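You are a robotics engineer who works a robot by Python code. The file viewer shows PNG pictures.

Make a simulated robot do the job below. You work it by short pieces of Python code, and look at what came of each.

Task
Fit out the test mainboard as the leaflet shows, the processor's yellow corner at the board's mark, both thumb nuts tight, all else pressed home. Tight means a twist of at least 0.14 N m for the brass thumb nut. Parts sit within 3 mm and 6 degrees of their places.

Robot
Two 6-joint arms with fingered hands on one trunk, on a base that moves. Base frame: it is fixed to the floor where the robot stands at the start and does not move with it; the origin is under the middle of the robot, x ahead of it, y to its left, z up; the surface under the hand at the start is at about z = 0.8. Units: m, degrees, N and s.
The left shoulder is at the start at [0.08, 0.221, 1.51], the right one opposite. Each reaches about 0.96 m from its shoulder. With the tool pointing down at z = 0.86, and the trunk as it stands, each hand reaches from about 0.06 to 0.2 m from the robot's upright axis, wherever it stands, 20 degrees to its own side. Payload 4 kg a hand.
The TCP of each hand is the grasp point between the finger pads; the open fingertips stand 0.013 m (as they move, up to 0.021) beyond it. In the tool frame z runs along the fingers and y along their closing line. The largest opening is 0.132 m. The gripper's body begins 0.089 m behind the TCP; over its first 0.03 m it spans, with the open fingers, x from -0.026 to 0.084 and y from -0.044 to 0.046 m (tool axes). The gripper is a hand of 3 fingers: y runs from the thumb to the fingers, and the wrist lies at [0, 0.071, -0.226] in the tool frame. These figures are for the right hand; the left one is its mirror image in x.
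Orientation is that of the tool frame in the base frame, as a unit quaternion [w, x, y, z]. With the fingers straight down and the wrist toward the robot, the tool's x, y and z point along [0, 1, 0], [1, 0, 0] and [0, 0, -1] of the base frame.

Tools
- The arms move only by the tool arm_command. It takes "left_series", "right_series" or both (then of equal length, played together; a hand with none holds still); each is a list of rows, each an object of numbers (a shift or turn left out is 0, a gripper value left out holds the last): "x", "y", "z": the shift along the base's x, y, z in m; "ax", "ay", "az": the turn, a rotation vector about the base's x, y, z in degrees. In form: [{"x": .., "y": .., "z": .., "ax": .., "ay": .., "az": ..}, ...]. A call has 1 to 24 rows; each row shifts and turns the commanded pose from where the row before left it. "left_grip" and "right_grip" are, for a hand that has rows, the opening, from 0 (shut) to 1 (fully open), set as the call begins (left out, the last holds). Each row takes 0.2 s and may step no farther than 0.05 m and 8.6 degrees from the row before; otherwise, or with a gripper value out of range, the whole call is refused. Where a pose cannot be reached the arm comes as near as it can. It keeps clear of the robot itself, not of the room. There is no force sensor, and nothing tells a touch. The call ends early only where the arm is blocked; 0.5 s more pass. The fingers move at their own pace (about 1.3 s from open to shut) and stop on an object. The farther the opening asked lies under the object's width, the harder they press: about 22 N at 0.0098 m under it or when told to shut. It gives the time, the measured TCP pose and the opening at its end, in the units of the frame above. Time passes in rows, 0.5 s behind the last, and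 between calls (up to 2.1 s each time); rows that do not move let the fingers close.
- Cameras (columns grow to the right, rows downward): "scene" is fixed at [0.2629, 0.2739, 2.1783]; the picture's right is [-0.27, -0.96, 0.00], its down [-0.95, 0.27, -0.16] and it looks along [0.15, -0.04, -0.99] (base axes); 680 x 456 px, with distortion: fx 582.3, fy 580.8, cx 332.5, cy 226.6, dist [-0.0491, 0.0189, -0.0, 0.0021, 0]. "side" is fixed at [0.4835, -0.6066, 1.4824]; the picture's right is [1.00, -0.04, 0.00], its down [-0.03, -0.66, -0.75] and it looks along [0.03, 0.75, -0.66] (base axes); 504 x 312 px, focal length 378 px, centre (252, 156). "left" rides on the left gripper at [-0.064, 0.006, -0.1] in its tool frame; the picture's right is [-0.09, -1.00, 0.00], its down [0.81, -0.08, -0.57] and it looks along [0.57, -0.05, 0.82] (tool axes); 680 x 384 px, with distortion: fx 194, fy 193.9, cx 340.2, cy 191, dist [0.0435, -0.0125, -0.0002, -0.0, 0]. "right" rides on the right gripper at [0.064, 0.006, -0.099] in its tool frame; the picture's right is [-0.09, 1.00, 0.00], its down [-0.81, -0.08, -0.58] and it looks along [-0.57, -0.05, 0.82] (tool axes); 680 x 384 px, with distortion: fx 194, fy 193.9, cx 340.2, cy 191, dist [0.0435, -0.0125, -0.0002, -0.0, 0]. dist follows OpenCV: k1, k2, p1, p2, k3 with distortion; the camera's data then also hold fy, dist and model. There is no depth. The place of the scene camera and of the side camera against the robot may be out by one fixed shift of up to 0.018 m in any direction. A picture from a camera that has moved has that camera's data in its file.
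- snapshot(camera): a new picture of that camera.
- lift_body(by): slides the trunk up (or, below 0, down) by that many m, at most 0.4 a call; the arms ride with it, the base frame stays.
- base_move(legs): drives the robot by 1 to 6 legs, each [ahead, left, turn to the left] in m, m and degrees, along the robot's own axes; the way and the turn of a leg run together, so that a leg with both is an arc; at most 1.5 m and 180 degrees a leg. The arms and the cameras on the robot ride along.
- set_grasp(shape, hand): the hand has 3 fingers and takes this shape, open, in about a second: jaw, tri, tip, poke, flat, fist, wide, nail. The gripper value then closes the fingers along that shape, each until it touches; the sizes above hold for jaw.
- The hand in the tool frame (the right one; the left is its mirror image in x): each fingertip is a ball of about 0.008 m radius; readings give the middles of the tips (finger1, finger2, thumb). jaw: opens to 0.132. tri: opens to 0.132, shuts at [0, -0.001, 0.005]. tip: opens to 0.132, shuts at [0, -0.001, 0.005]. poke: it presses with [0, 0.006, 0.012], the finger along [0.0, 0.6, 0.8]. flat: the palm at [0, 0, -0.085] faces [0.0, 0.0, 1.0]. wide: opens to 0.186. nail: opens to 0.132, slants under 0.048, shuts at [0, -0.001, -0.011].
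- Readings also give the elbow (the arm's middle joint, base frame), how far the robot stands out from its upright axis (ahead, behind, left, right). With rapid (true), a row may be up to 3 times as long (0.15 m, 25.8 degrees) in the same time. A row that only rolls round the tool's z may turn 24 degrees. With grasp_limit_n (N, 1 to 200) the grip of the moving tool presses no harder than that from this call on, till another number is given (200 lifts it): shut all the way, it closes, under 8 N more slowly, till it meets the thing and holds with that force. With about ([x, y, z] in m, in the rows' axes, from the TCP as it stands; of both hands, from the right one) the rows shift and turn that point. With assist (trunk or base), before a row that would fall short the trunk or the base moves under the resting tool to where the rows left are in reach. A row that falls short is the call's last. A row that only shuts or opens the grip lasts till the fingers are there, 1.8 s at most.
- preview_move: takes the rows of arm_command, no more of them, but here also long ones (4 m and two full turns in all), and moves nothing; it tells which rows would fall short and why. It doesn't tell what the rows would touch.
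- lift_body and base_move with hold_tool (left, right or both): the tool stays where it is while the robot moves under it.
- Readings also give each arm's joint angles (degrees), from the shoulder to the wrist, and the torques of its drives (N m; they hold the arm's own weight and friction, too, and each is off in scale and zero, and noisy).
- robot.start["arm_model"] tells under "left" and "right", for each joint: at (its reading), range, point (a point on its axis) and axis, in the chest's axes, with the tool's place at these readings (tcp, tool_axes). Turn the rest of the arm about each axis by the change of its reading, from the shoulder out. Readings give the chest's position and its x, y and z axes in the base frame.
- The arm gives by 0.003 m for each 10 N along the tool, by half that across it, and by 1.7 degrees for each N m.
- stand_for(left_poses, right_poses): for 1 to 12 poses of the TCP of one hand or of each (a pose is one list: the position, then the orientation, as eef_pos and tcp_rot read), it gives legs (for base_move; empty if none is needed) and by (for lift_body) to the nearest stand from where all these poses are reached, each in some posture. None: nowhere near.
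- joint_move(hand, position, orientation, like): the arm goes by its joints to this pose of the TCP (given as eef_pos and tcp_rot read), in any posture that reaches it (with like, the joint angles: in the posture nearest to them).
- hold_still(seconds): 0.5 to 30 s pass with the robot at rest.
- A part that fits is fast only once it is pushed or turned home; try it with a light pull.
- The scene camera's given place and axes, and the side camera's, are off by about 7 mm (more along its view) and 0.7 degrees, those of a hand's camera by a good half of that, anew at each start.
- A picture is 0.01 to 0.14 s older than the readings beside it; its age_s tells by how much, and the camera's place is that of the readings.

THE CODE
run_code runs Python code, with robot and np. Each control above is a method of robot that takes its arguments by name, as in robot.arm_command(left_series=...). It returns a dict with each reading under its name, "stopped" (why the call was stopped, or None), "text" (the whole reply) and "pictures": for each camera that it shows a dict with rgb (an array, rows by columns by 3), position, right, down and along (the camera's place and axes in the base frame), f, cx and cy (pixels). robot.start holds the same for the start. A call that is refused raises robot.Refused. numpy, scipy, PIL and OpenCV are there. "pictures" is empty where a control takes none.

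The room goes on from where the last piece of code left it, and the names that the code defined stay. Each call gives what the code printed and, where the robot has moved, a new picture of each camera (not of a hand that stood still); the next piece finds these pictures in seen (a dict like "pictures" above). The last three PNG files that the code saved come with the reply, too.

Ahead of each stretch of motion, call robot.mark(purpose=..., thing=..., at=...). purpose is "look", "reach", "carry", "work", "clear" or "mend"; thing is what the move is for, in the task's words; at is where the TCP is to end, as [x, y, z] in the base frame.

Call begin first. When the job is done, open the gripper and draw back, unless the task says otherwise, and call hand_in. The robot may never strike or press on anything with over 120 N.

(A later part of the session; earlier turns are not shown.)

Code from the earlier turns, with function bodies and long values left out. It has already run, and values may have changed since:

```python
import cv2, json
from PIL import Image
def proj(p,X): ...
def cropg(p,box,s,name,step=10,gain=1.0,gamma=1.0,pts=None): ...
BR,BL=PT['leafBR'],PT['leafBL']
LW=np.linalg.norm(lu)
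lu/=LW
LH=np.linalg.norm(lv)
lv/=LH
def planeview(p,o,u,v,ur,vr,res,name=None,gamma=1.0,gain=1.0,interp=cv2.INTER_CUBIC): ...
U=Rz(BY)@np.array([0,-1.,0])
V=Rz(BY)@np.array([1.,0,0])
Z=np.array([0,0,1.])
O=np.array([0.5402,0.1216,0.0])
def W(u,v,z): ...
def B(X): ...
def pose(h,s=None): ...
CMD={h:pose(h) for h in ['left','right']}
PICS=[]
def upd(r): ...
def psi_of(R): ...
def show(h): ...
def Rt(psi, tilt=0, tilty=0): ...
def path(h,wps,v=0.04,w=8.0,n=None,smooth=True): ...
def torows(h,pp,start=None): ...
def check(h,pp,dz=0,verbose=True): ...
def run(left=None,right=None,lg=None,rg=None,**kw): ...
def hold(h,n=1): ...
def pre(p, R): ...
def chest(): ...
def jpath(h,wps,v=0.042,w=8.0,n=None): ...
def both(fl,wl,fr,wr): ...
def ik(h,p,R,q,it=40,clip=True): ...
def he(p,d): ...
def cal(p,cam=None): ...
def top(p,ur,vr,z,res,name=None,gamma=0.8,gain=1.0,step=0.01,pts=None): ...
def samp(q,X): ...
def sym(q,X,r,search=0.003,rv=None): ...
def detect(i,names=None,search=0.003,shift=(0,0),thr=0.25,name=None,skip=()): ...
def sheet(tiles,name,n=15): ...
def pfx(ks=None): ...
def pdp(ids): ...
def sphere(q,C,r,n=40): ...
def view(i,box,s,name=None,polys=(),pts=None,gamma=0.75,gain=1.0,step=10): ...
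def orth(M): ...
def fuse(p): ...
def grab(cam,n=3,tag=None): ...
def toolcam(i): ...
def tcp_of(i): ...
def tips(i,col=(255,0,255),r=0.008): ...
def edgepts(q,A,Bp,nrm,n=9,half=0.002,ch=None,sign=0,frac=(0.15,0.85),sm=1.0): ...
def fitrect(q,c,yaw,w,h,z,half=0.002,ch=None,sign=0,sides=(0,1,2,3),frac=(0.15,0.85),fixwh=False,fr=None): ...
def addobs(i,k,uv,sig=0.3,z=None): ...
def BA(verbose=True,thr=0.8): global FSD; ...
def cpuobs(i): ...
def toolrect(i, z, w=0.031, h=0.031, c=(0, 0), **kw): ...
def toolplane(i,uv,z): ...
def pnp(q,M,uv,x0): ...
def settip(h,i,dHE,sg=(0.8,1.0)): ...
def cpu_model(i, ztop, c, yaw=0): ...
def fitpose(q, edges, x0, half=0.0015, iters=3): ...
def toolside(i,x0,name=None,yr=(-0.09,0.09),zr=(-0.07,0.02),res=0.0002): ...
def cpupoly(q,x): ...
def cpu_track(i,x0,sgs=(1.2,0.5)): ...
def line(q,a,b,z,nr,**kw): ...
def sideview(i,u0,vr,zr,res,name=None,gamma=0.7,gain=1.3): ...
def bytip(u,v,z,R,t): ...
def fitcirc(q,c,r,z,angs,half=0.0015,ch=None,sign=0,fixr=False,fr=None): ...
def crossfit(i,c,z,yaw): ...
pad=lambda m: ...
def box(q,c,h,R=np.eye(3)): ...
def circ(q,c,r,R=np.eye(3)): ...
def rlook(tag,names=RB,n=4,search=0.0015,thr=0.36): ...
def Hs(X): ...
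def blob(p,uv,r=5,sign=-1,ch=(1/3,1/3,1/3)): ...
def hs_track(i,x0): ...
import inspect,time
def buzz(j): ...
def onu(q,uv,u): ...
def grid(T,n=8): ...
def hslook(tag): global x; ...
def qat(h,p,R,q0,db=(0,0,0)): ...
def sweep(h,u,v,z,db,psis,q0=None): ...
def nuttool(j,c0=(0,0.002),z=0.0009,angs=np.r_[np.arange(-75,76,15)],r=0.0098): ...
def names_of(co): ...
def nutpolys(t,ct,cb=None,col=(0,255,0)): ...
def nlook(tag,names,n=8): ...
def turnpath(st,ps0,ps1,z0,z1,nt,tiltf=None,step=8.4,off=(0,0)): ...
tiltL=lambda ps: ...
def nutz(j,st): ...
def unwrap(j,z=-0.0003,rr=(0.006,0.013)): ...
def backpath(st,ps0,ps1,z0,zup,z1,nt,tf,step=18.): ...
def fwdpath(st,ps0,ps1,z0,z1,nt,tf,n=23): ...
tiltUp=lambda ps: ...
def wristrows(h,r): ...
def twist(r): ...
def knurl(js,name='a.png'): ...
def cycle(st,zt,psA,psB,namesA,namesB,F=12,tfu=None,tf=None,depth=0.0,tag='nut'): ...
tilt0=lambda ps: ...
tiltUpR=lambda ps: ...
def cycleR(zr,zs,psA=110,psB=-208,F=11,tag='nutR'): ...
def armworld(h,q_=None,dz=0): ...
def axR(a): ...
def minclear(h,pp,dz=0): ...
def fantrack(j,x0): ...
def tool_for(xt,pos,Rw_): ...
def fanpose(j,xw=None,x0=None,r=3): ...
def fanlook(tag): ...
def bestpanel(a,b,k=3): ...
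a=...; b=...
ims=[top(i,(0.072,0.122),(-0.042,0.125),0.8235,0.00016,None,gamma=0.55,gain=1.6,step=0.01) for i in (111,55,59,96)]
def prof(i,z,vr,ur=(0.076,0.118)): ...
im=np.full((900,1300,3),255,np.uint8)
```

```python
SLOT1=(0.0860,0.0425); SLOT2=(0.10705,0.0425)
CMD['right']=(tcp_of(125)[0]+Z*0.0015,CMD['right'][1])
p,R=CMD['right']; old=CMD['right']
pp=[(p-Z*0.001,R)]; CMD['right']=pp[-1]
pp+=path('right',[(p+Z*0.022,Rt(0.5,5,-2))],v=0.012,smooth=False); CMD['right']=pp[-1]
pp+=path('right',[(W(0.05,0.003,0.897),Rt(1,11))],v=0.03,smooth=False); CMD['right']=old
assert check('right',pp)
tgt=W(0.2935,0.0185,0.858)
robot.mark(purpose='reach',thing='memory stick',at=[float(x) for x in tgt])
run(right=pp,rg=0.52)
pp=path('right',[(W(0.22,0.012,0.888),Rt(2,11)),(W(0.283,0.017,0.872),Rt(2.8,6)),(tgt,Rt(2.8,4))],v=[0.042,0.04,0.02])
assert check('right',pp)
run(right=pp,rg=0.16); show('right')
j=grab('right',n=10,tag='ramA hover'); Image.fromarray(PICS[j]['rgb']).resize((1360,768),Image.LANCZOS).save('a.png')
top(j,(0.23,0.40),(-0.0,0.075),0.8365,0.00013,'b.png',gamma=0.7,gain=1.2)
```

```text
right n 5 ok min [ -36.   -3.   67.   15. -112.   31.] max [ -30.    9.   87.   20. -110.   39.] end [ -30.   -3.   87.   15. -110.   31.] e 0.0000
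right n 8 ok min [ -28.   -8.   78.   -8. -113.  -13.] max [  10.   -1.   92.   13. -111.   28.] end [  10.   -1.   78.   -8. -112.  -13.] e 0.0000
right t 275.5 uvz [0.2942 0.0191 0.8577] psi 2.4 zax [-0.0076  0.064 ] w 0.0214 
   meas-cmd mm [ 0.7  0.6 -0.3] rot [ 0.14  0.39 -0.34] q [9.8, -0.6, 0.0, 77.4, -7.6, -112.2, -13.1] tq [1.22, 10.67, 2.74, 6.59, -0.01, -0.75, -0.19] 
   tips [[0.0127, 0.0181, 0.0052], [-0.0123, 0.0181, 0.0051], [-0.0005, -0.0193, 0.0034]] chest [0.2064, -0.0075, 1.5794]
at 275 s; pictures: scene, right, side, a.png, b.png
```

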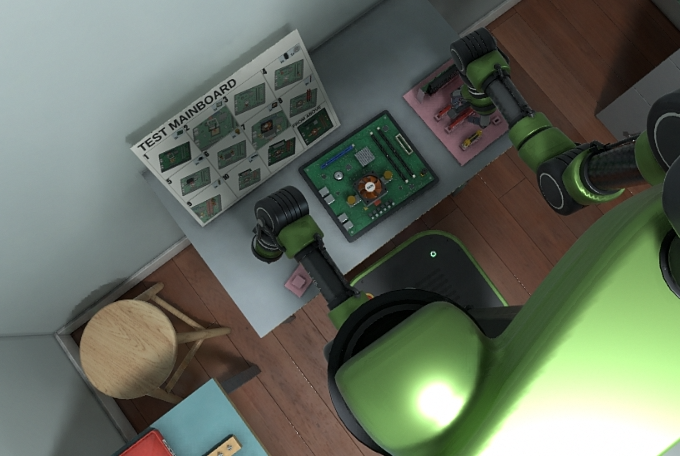

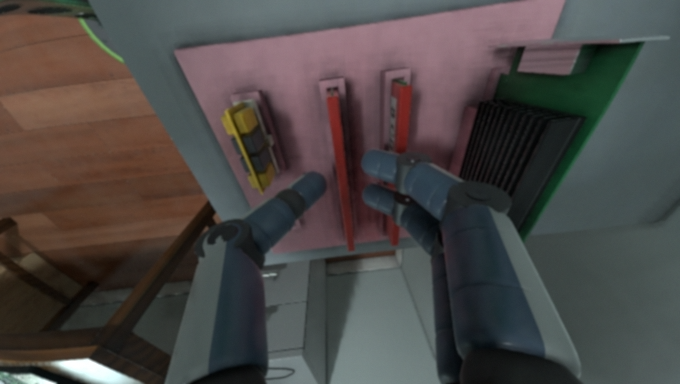

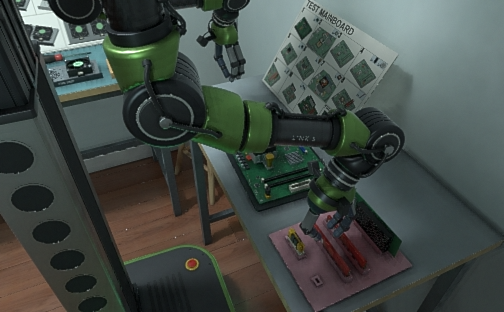

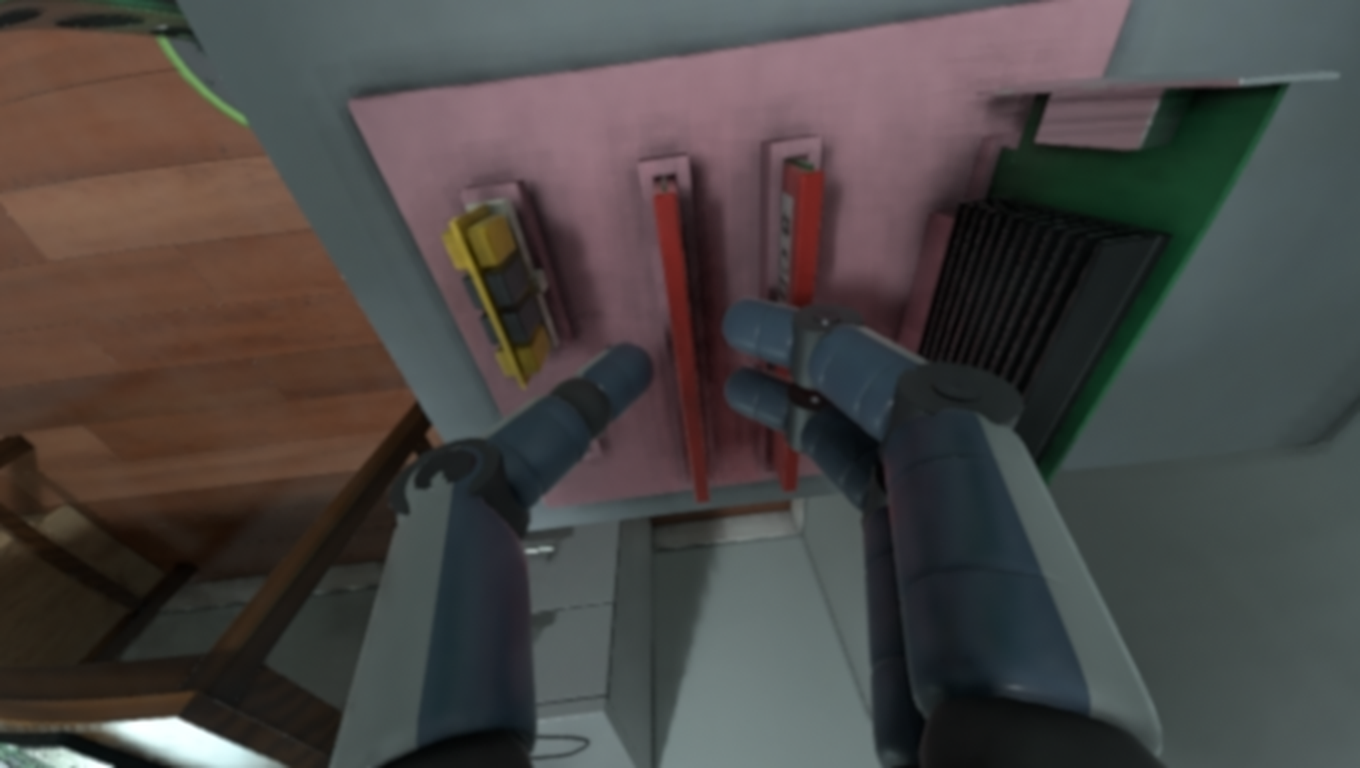

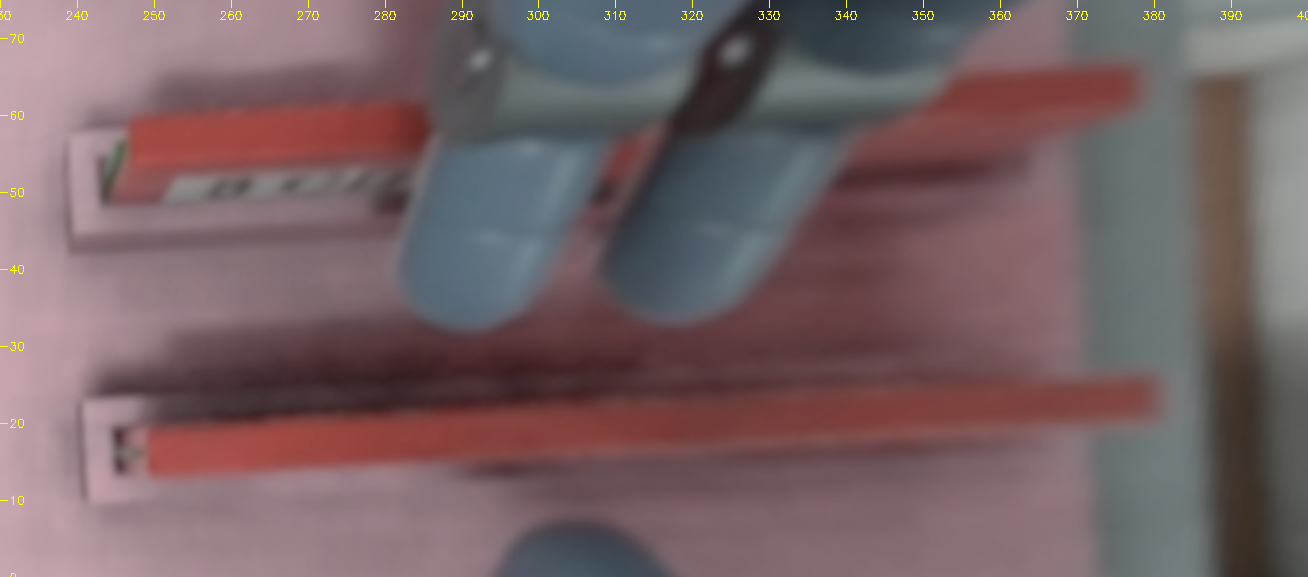

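```python
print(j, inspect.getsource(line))
q=cal(j)
def ramline(q,A,Bp,nrm,half=0.0032,n=10,frac=(0.03,0.97),skip=None):
    ch=[1,-0.5,-0.5]
    e1=edgepts(q,A+nrm*half,Bp+nrm*half,nrm,n=n,half=0.0022,ch=ch,sign=-1,frac=frac); e2=edgepts(q,A-nrm*half,Bp-nrm*half,nrm,n=n,half=0.0022,ch=ch,sign=1,frac=frac)
    return e1,e2
e1,e2=ramline(q,W(0.249,0.0163,0.8365),W(0.381,0.0233,0.8365),V)
E1=np.array([B(e) for e in e1]); E2=np.array([B(e) for e in e2]); mid=(E1+E2)/2
kk=np.polyfit(mid[:,0],mid[:,1],1); print('yaw',np.degrees(kk[0]),'width',np.round((E1-E2)[:,1]*1e3,1),'res',np.round((mid[:,1]-np.polyval(kk,mid[:,0]))*1e3,2))
CMD['right']=tcp_of(j); Rg=Rt(np.degrees(kk[0]),4)
tgt=bytip(0.293,np.polyval(kk,0.293),0.8317,Rg,[0,-0.0004,0.0044]); print(B(tgt)*1e3)
pp=path('right',[(tgt+Z*0.008,Rg),(tgt,Rg)],v=[0.008,0.008],smooth=False)
assert check('right',pp)
run(right=pp,rg=0.11)
j=grab('right',n=8,tag='ramA around'); show('right')
t=toolcam(j)
def ramtool(j,z=-0.0004,xs=(-0.08,0.04),y0=0.0,n=12):
    e1,e2=ramline(toolcam(j),np.array([xs[0],y0,z]),np.array([xs[1],y0,z]),np.array([0,1.,0]),n=n,frac=(0,1)); mid=(e1+e2)/2; w=(e1-e2)[:,1]
    ok=np.abs(w-np.median(w))<0.0005; kk=np.polyfit(mid[ok,0],mid[ok,1],1)
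    print(j,'ram in tool: y0 %.2f yaw %.2f'%(kk[1]*1e3,np.degrees(kk[0])),'w',np.round(w*1e3,1),'res',np.round((mid[:,1]-np.polyval(kk,mid[:,0]))*1e3,1)); return kk
ramtool(j)
view(j,[290,70,400,290],5,'a.png',gamma=0.7,gain=1.2,polys=tips(j))
```

```text
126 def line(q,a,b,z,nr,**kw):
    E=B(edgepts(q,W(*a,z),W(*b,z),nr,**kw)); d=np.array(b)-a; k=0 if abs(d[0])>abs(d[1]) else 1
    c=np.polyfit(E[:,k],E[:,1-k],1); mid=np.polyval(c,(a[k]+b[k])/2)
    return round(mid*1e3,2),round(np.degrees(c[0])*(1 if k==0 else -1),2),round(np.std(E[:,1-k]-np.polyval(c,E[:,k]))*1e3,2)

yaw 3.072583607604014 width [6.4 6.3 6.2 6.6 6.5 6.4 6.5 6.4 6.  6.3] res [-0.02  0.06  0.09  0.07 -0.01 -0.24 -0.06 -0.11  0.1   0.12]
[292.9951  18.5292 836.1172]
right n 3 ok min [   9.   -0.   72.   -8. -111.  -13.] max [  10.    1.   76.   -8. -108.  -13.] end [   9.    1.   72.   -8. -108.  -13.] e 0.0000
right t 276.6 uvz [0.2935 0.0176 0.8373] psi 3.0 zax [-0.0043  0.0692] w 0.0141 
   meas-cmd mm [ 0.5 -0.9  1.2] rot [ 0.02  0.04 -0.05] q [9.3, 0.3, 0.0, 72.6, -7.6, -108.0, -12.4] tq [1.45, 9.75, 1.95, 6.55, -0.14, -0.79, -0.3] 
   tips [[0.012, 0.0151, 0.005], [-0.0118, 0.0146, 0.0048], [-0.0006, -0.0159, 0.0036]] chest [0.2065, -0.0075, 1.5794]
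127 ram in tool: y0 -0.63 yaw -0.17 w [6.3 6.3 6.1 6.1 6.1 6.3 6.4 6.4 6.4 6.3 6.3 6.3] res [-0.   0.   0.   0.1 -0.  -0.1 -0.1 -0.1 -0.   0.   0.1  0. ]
at 277 s; pictures: scene, right, side, a.png
```

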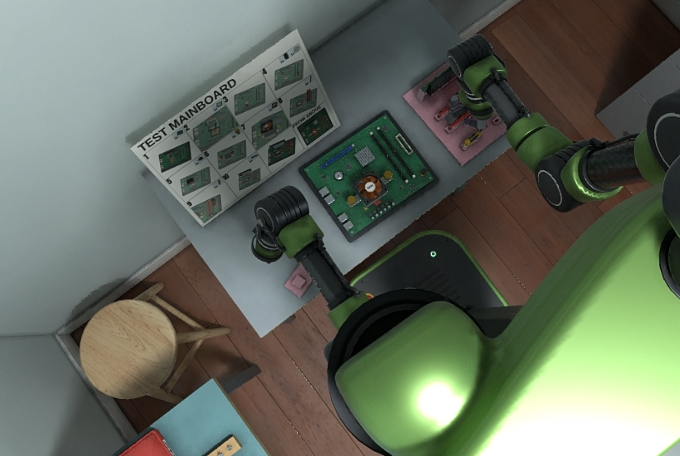

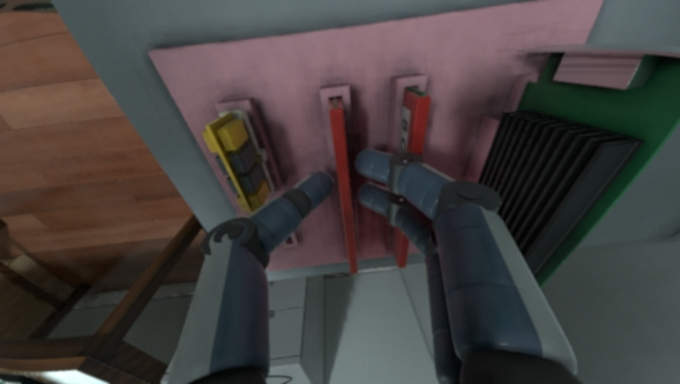

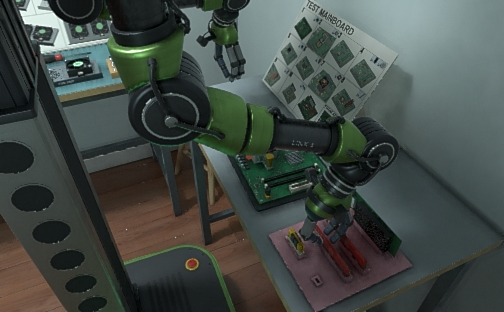

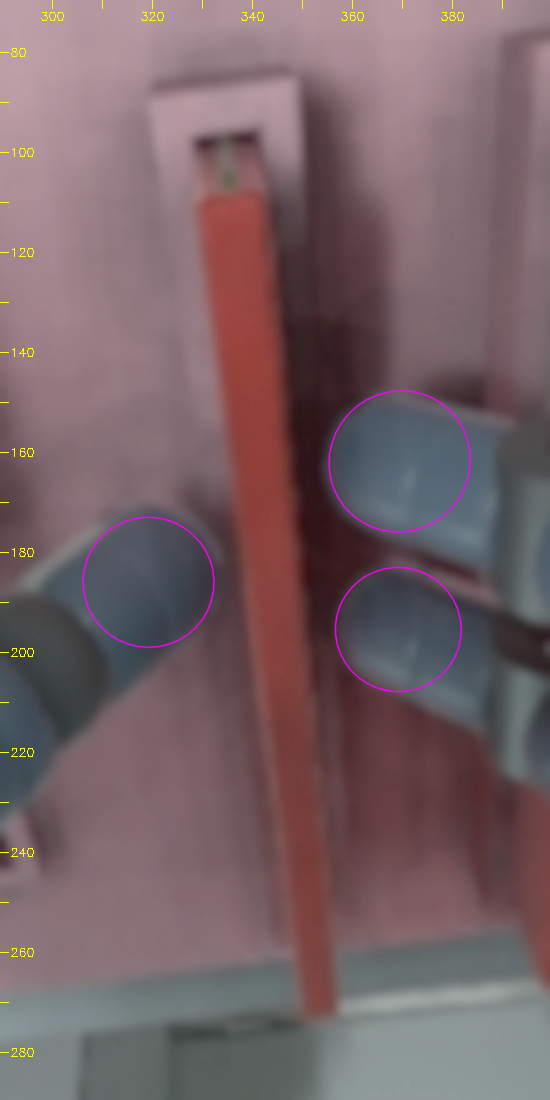

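```python
import inspect, time
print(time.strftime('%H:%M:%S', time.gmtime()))
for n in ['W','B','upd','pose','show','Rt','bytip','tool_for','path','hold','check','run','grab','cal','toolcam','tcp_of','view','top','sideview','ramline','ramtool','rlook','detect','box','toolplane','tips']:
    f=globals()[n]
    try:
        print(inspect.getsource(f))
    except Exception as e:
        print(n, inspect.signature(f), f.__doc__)
show()
```

```text
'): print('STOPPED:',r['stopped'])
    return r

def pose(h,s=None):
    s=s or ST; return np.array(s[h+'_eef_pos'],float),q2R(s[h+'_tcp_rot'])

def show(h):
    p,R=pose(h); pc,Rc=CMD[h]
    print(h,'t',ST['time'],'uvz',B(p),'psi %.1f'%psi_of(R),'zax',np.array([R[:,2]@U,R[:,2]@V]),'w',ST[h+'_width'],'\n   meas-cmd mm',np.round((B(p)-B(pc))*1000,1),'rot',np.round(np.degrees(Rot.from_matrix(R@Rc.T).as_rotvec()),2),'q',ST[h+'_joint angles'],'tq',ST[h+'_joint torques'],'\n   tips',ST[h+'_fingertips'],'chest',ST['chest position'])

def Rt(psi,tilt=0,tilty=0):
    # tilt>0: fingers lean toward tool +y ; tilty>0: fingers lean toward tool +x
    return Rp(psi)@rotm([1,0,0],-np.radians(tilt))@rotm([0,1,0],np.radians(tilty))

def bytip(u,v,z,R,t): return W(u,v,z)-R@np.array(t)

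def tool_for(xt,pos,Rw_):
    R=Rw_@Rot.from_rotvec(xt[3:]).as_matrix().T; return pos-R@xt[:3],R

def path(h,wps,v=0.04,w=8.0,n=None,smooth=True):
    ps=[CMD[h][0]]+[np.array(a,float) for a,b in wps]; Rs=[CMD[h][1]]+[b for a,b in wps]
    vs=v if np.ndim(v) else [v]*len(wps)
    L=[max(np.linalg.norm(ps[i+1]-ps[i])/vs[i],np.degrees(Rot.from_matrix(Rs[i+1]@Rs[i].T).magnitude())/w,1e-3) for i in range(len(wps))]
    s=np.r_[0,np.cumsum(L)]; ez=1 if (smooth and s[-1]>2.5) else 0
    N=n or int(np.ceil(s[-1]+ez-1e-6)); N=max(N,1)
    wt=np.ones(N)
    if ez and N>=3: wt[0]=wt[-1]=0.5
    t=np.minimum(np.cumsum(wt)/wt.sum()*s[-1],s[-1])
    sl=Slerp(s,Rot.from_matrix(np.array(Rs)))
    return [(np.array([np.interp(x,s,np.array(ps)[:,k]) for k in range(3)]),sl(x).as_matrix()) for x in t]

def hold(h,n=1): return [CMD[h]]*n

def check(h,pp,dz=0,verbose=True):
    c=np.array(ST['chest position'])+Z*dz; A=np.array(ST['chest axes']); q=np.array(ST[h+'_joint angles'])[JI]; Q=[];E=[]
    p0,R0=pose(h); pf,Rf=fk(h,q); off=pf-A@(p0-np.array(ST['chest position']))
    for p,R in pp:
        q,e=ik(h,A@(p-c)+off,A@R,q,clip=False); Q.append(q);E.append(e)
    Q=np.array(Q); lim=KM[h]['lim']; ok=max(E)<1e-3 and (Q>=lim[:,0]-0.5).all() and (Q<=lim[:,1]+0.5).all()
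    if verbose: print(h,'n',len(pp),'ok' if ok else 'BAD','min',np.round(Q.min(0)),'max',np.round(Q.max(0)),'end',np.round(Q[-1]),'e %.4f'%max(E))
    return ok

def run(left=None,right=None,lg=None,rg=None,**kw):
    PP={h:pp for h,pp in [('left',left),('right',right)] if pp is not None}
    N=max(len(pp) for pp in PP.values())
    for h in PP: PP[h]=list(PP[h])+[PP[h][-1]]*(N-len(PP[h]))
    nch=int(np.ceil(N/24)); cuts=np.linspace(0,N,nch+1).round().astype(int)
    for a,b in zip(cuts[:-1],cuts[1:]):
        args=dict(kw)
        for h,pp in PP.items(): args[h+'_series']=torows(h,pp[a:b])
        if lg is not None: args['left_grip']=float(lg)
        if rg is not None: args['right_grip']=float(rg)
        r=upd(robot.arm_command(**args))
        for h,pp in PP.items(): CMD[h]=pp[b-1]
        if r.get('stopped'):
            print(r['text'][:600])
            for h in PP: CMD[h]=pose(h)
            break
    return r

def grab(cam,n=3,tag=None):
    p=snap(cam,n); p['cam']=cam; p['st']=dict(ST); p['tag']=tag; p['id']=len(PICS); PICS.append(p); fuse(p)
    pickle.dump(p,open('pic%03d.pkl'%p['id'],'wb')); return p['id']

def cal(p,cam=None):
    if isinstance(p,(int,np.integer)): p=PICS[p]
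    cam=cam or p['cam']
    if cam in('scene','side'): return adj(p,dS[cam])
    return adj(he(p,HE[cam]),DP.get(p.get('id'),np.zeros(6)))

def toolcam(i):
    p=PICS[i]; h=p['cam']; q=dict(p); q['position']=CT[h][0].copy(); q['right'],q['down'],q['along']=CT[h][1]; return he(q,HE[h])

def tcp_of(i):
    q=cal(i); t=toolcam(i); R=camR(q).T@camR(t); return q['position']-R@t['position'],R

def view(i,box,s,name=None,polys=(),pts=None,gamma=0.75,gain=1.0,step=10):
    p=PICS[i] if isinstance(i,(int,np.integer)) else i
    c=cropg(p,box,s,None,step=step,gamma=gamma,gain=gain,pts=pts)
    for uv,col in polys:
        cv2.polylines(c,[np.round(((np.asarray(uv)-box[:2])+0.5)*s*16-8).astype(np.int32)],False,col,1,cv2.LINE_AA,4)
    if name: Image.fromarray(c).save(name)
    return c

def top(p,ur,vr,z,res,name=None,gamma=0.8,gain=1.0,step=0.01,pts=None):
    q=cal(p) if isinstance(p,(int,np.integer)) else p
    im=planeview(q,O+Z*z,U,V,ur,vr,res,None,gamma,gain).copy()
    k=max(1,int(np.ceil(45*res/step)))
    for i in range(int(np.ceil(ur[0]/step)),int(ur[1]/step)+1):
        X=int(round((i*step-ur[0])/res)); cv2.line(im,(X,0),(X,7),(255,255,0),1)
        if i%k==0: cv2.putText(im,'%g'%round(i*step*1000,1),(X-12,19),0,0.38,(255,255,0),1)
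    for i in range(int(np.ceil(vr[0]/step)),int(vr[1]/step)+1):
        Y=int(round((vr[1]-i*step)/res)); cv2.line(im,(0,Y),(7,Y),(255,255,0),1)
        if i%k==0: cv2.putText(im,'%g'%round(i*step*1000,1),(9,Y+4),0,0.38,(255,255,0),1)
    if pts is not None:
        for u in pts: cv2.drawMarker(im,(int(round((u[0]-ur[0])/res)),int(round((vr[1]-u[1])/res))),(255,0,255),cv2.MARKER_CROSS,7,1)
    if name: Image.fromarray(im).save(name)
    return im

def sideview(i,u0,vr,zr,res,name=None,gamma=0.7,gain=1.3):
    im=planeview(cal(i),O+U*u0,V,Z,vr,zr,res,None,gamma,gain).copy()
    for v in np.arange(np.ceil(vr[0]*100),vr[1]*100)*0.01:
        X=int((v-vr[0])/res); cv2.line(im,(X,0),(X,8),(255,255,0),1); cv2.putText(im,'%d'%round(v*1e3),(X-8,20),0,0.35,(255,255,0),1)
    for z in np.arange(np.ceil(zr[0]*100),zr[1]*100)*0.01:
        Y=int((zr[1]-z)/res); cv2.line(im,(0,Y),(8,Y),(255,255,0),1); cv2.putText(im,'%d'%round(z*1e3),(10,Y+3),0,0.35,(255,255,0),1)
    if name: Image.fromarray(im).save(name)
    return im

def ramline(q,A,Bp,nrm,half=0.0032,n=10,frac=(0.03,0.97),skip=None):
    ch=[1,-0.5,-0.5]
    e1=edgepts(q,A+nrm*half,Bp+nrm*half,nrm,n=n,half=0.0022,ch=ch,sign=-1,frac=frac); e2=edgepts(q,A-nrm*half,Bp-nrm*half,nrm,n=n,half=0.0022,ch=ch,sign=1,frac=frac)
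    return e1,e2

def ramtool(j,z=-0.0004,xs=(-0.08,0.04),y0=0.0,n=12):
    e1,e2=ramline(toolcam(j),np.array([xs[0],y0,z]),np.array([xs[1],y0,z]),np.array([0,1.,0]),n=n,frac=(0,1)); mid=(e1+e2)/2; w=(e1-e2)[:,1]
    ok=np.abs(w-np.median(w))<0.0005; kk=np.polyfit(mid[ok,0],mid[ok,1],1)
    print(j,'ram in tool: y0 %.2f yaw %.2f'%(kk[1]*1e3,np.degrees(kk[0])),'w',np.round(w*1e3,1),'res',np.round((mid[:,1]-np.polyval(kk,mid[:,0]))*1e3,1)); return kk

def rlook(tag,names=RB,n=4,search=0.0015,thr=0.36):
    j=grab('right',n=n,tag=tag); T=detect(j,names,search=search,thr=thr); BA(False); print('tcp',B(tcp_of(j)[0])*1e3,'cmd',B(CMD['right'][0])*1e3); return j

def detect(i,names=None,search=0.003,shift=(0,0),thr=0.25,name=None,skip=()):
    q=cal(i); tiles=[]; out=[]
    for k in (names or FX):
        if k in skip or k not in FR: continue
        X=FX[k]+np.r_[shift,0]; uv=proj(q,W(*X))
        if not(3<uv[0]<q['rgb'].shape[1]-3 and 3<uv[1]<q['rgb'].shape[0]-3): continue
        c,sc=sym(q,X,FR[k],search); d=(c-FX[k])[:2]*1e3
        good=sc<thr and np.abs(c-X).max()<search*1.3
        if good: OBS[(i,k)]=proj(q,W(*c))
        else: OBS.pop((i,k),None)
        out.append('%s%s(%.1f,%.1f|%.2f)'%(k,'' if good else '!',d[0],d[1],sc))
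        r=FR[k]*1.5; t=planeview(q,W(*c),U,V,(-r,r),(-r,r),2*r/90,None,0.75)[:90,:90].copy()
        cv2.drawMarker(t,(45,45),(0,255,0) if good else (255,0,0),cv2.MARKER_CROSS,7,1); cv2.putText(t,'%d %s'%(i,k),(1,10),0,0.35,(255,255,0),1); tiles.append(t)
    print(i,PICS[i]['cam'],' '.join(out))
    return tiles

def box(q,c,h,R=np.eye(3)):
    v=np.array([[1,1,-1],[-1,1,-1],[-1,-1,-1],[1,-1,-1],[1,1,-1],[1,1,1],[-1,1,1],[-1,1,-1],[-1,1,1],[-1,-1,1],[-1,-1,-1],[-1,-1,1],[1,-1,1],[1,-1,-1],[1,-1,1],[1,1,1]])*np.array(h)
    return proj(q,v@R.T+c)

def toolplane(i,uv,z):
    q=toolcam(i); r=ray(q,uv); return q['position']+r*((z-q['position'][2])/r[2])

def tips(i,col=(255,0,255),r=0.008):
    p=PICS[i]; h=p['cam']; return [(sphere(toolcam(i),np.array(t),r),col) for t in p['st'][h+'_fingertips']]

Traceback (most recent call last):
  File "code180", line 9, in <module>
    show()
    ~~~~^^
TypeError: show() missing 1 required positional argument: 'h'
at 277 s; pictures: none, as the robot has not moved
```

```python
show('right'); show('left')
view(127,np.array([0,0,680,384]),2,'a.png',step=50)
i=grab('scene',n=2); view(i,np.array([160,120,560,420]),3,'b.png',step=50)
i2=grab('side',n=2); view(i2,np.array([0,0,504,312]),3,'c.png',step=50)
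print(i,i2)
```

```text
right t 276.6 uvz [0.2935 0.0176 0.8373] psi 3.0 zax [-0.0043  0.0692] w 0.0141 
   meas-cmd mm [ 0.5 -0.9  1.2] rot [ 0.02  0.04 -0.05] q [9.3, 0.3, 0.0, 72.6, -7.6, -108.0, -12.4] tq [1.45, 9.75, 1.95, 6.55, -0.14, -0.79, -0.3] 
   tips [[0.012, 0.0151, 0.005], [-0.0118, 0.0146, 0.0048], [-0.0006, -0.0159, 0.0036]] chest [0.2065, -0.0075, 1.5794]
left t 276.6 uvz [-0.2292  0.0034  0.9399] psi -72.1 zax [0.1998 0.0728] w 0.0198 
   meas-cmd mm [0.5 0.8 1.3] rot [0. 0. 0.] q [-0.3, -14.5, 0.0, 105.6, -26.9, -99.0, -74.0] tq [1.87, 5.23, -0.68, 7.23, -0.41, -0.15, 0.25] 
   tips [[-0.012, 0.0188, 0.0054], [0.0119, 0.0181, 0.0043], [-0.0001, -0.0185, 0.0036]] chest [0.2065, -0.0075, 1.5794]
128 129
at 277 s; pictures: a.png, b.png, c.png
```

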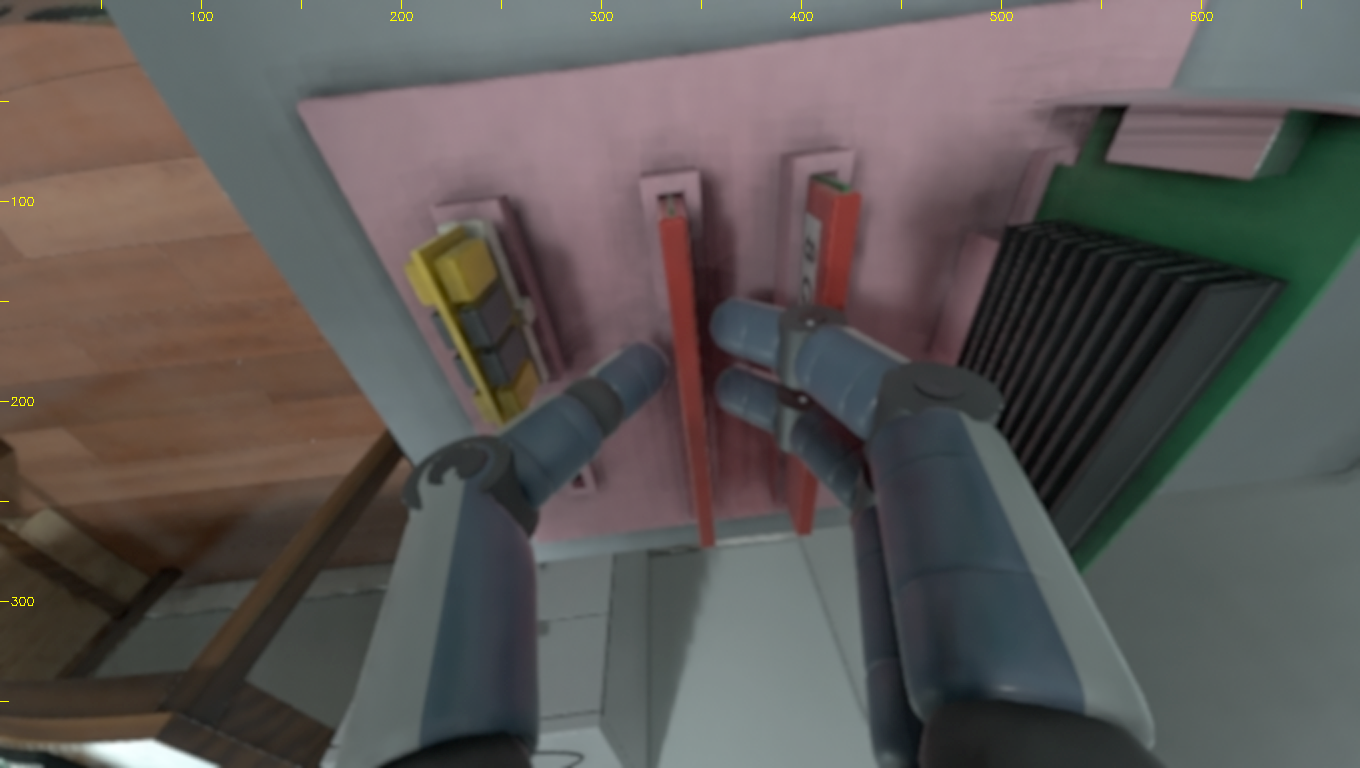

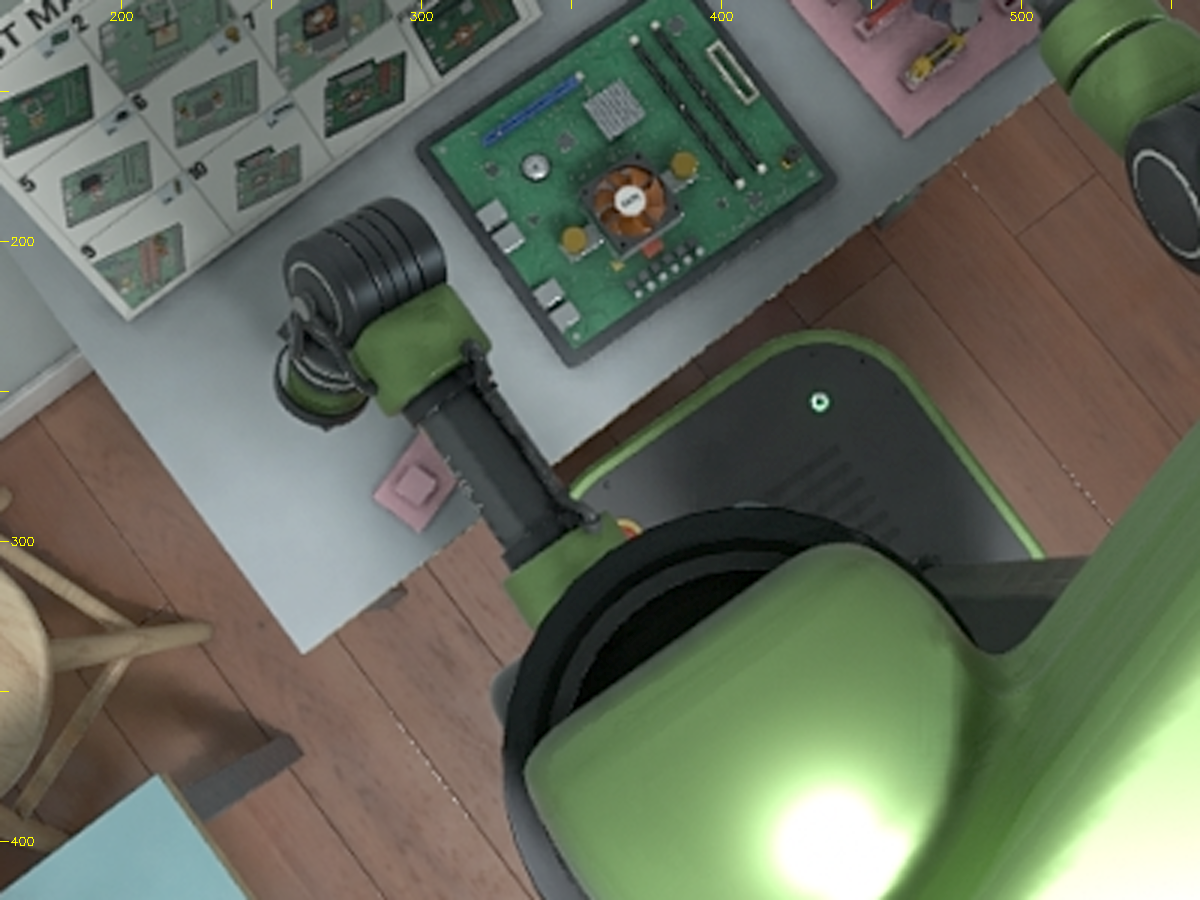

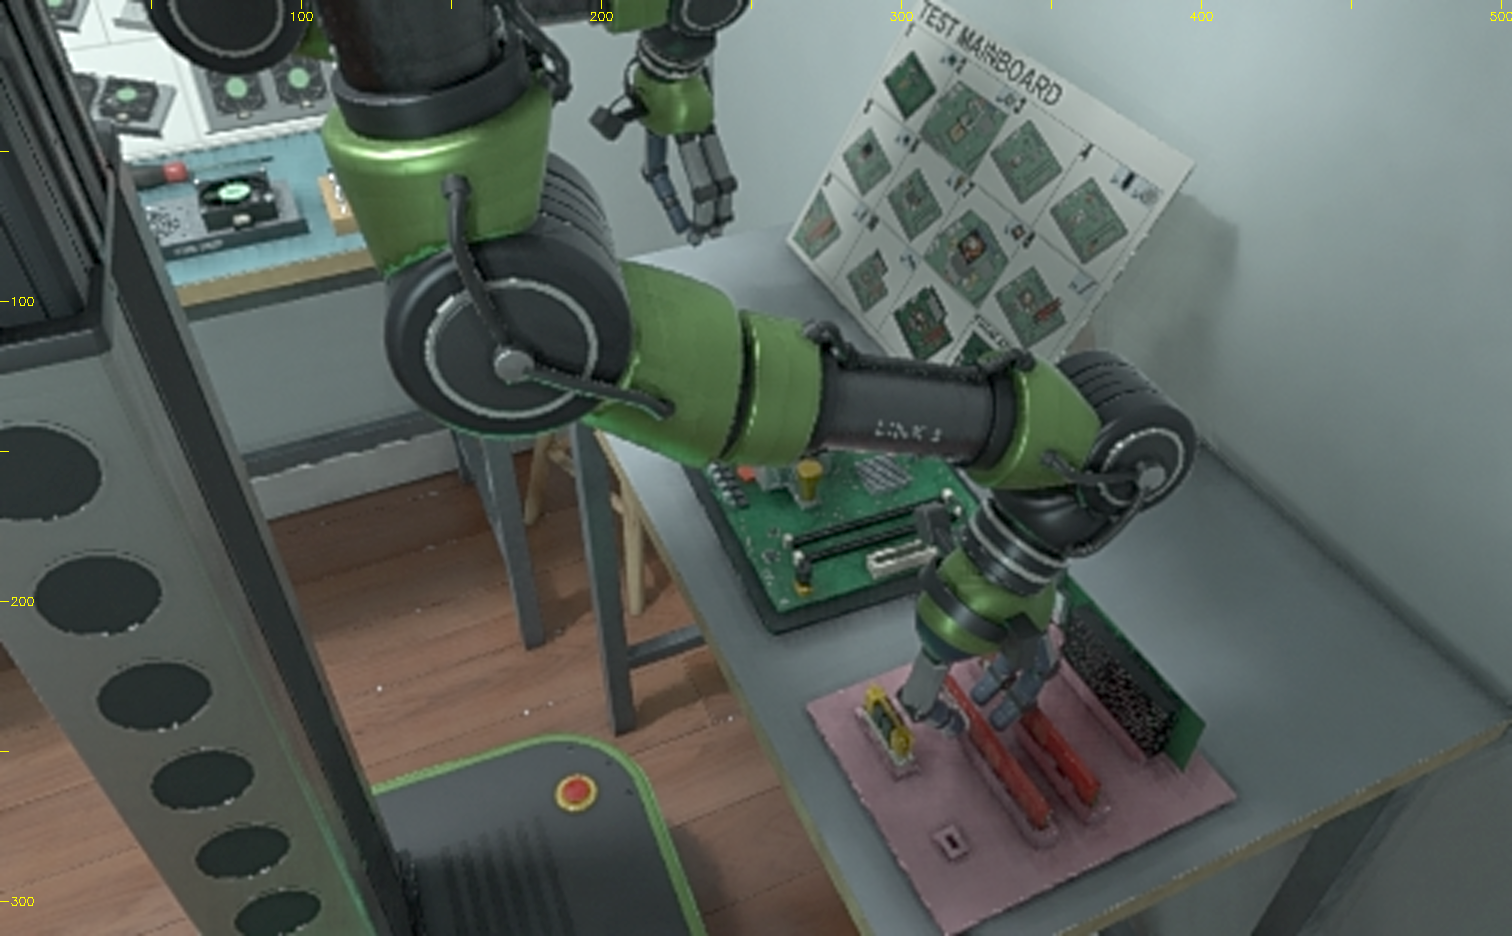

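```python
r=run(right=hold('right',1),rg=0.0,grasp_limit_n=14)
show('right')
j=grab('right',n=3,tag='ramA gripped'); ramtool(j)
view(j,np.array([220,60,460,300]),4,'a.png',step=20)
```

```text
right t 278.0 uvz [0.2936 0.0177 0.8372] psi 3.0 zax [-0.0043  0.0692] w 0.0027 
   meas-cmd mm [ 0.6 -0.8  1.1] rot [ 0.02  0.04 -0.05] q [9.3, 0.3, 0.0, 72.6, -7.6, -107.9, -12.4] tq [2.2, 9.61, 2.48, 6.7, -0.12, -0.99, -0.26] 
   tips [[0.0125, 0.0083, 0.0049], [-0.0115, 0.0093, 0.0056], [0.0002, -0.0096, 0.0034]] chest [0.2065, -0.0075, 1.5793]
130 ram in tool: y0 -0.10 yaw -0.18 w [6.4 6.1 6.1 5.9 6.1 6.2 6.6 6.7 6.6 6.5 6.4 6.4] res [-0.   0.  -0.1  0.2  0.1 -0.1 -0.1 -0.1 -0.1  0.1  0.1  0. ]
at 278 s; pictures: scene, right, side, a.png
```

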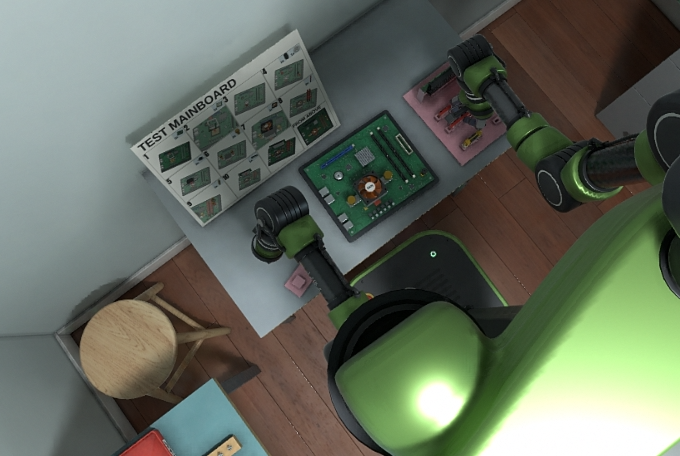

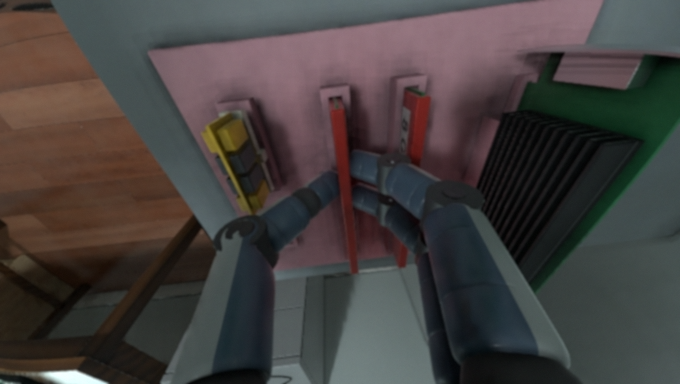

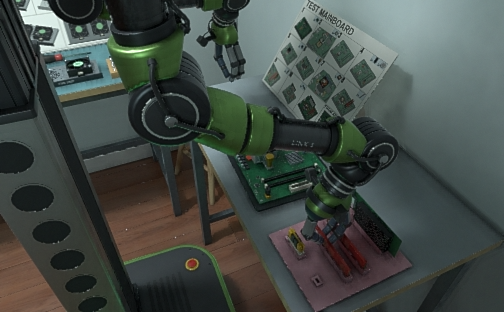

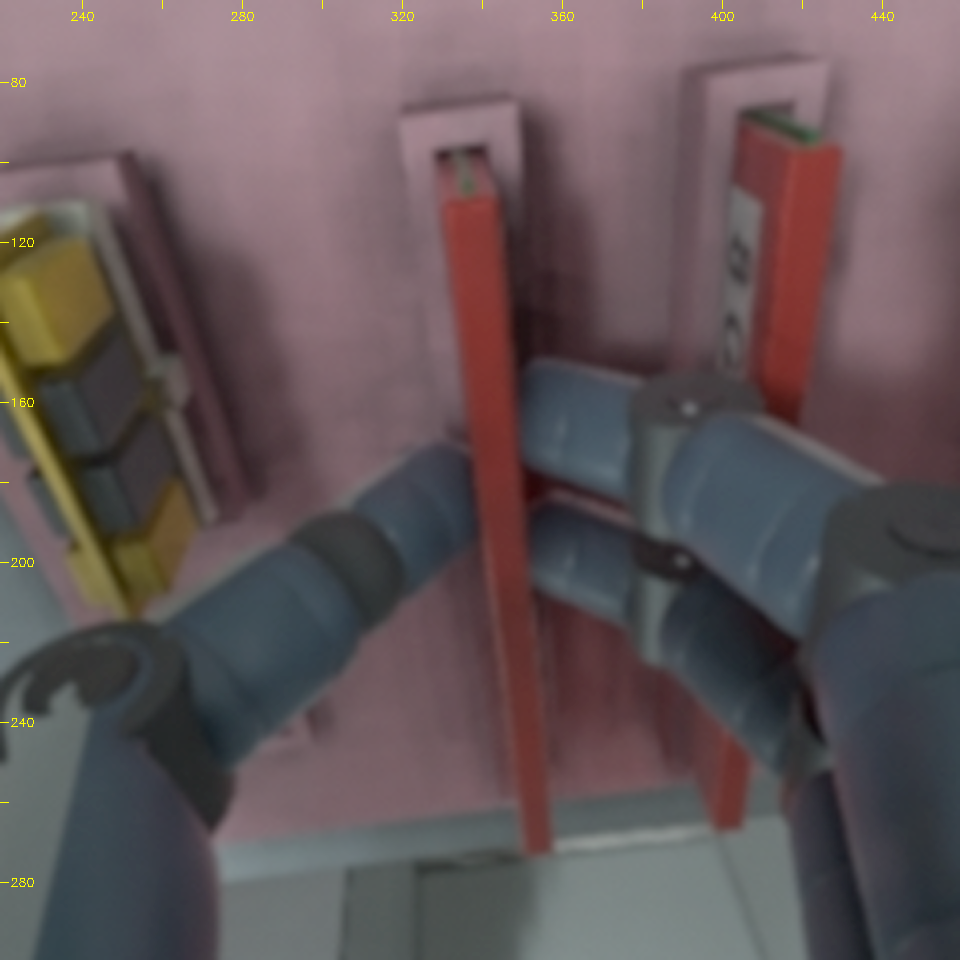

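```python
p0,R0=CMD['right']
robot.mark(purpose='carry',thing='memory stick',at=list(W(0.107,0.0205,0.851)))
pp=path('right',[(p0+Z*0.014,R0),(p0+Z*0.032,R0)],v=[0.006,0.012])
check('right',pp)
r=run(right=pp)
show('right')
j=grab('right',n=3,tag='ramA lifted'); ramtool(j)
view(j,np.array([220,60,460,300]),4,'a.png',step=20)
```

```text
right n 5 ok min [   9.   -1.   73.   -8. -114.  -13.] max [   9.    1.   80.   -8. -108.  -12.] end [   9.   -1.   80.   -8. -114.  -13.] e 0.0000
right t 279.4 uvz [0.2914 0.0184 0.8674] psi 3.0 zax [-0.0043  0.0692] w 0.002 
   meas-cmd mm [-1.5 -0.2 -0.7] rot [ 0.02  0.04 -0.05] q [9.3, -1.7, 0.0, 80.5, -7.9, -113.8, -13.3] tq [1.66, 9.46, 2.16, 7.22, -0.19, -0.96, -0.25] 
   tips [[0.0125, 0.0083, 0.0049], [-0.0115, 0.0093, 0.0056], [-0.0007, -0.0098, 0.0027]] chest [0.2062, -0.0075, 1.5793]
131 ram in tool: y0 -0.13 yaw -0.36 w [6.3 6.3 6.4 6.2 5.7 5.8 6.3 6.6 6.4 6.2 6.1 6.1] res [-0.1 -0.  -0.   0.1  0.1  0.1  0.  -0.1 -0.1  0.1 -0.  -0. ]
at 279 s; pictures: scene, right, side, a.png
```

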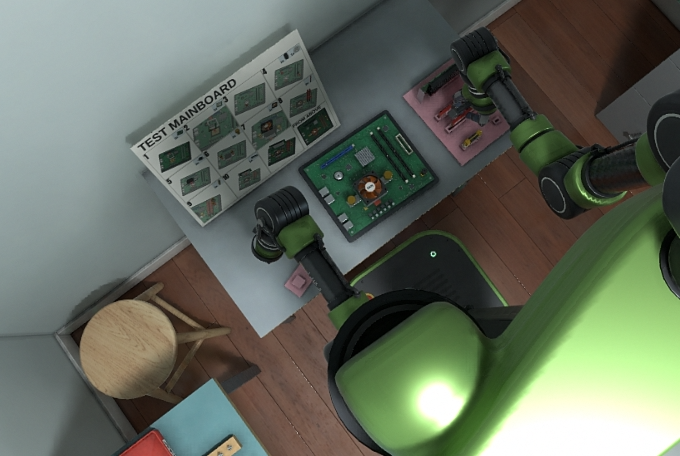

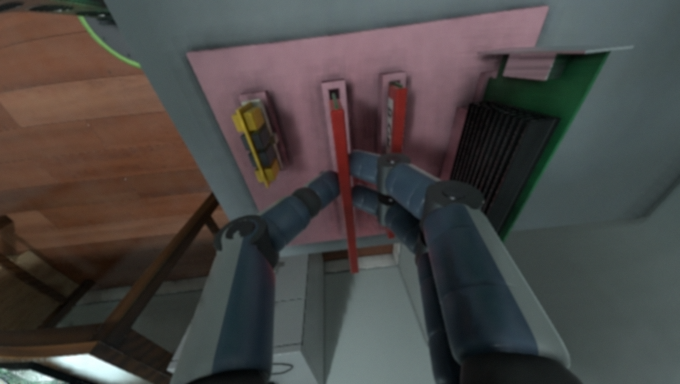

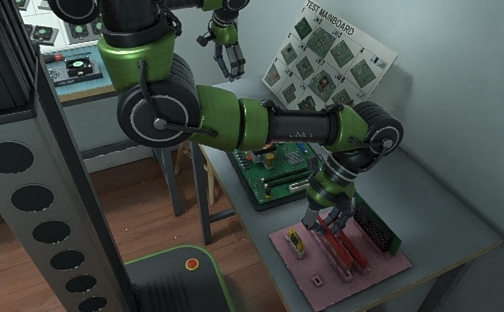

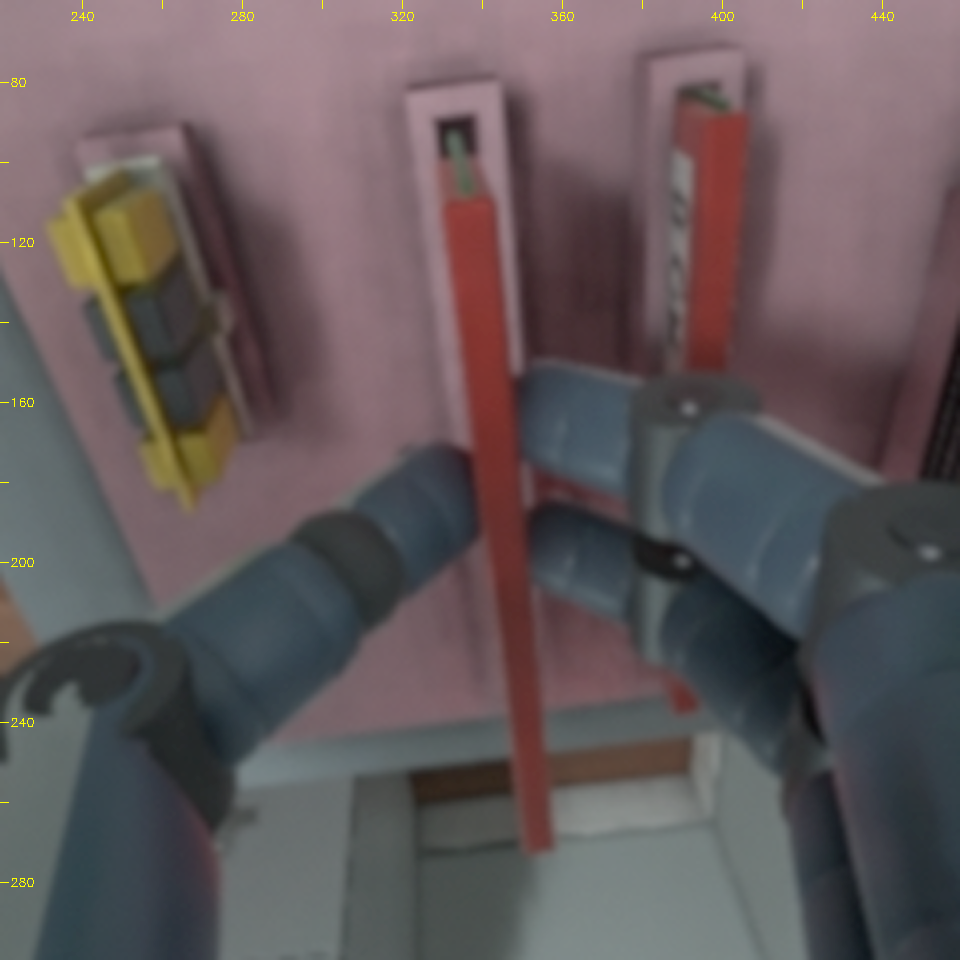

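```python
j=grab('right',n=8,tag='ramA lifted2')
a=view(j,np.array([318,80,354,120]),20,None,step=5,gain=1.3)
b=view(j,np.array([336,245,372,285]),20,None,step=5,gain=1.3)
c=view(130,np.array([318,80,354,120]),20,None,step=5,gain=1.3)
Image.fromarray(np.hstack([a,b,c])).save('a.png')
q=toolcam(j); print(q['position'])
print(j)
```

```text
[ 0.0639  0.0034 -0.0961]
132
at 279 s; pictures: none, as the robot has not moved
```

```python
import os
print(os.getcwd(), a.shape,b.shape,c.shape, os.path.getmtime('a.png'), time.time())
Image.fromarray(np.hstack([a,b,c])).save('d.png')
```

```text
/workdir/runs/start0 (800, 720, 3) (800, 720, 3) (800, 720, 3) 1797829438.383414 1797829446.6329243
at 279 s; pictures: none, as the robot has not moved
```

```python
Image.fromarray(np.hstack([a,b])).save('a.png'); Image.fromarray(c).save('b.png')
```

```text
at 279 s; pictures: a.png, b.png
```

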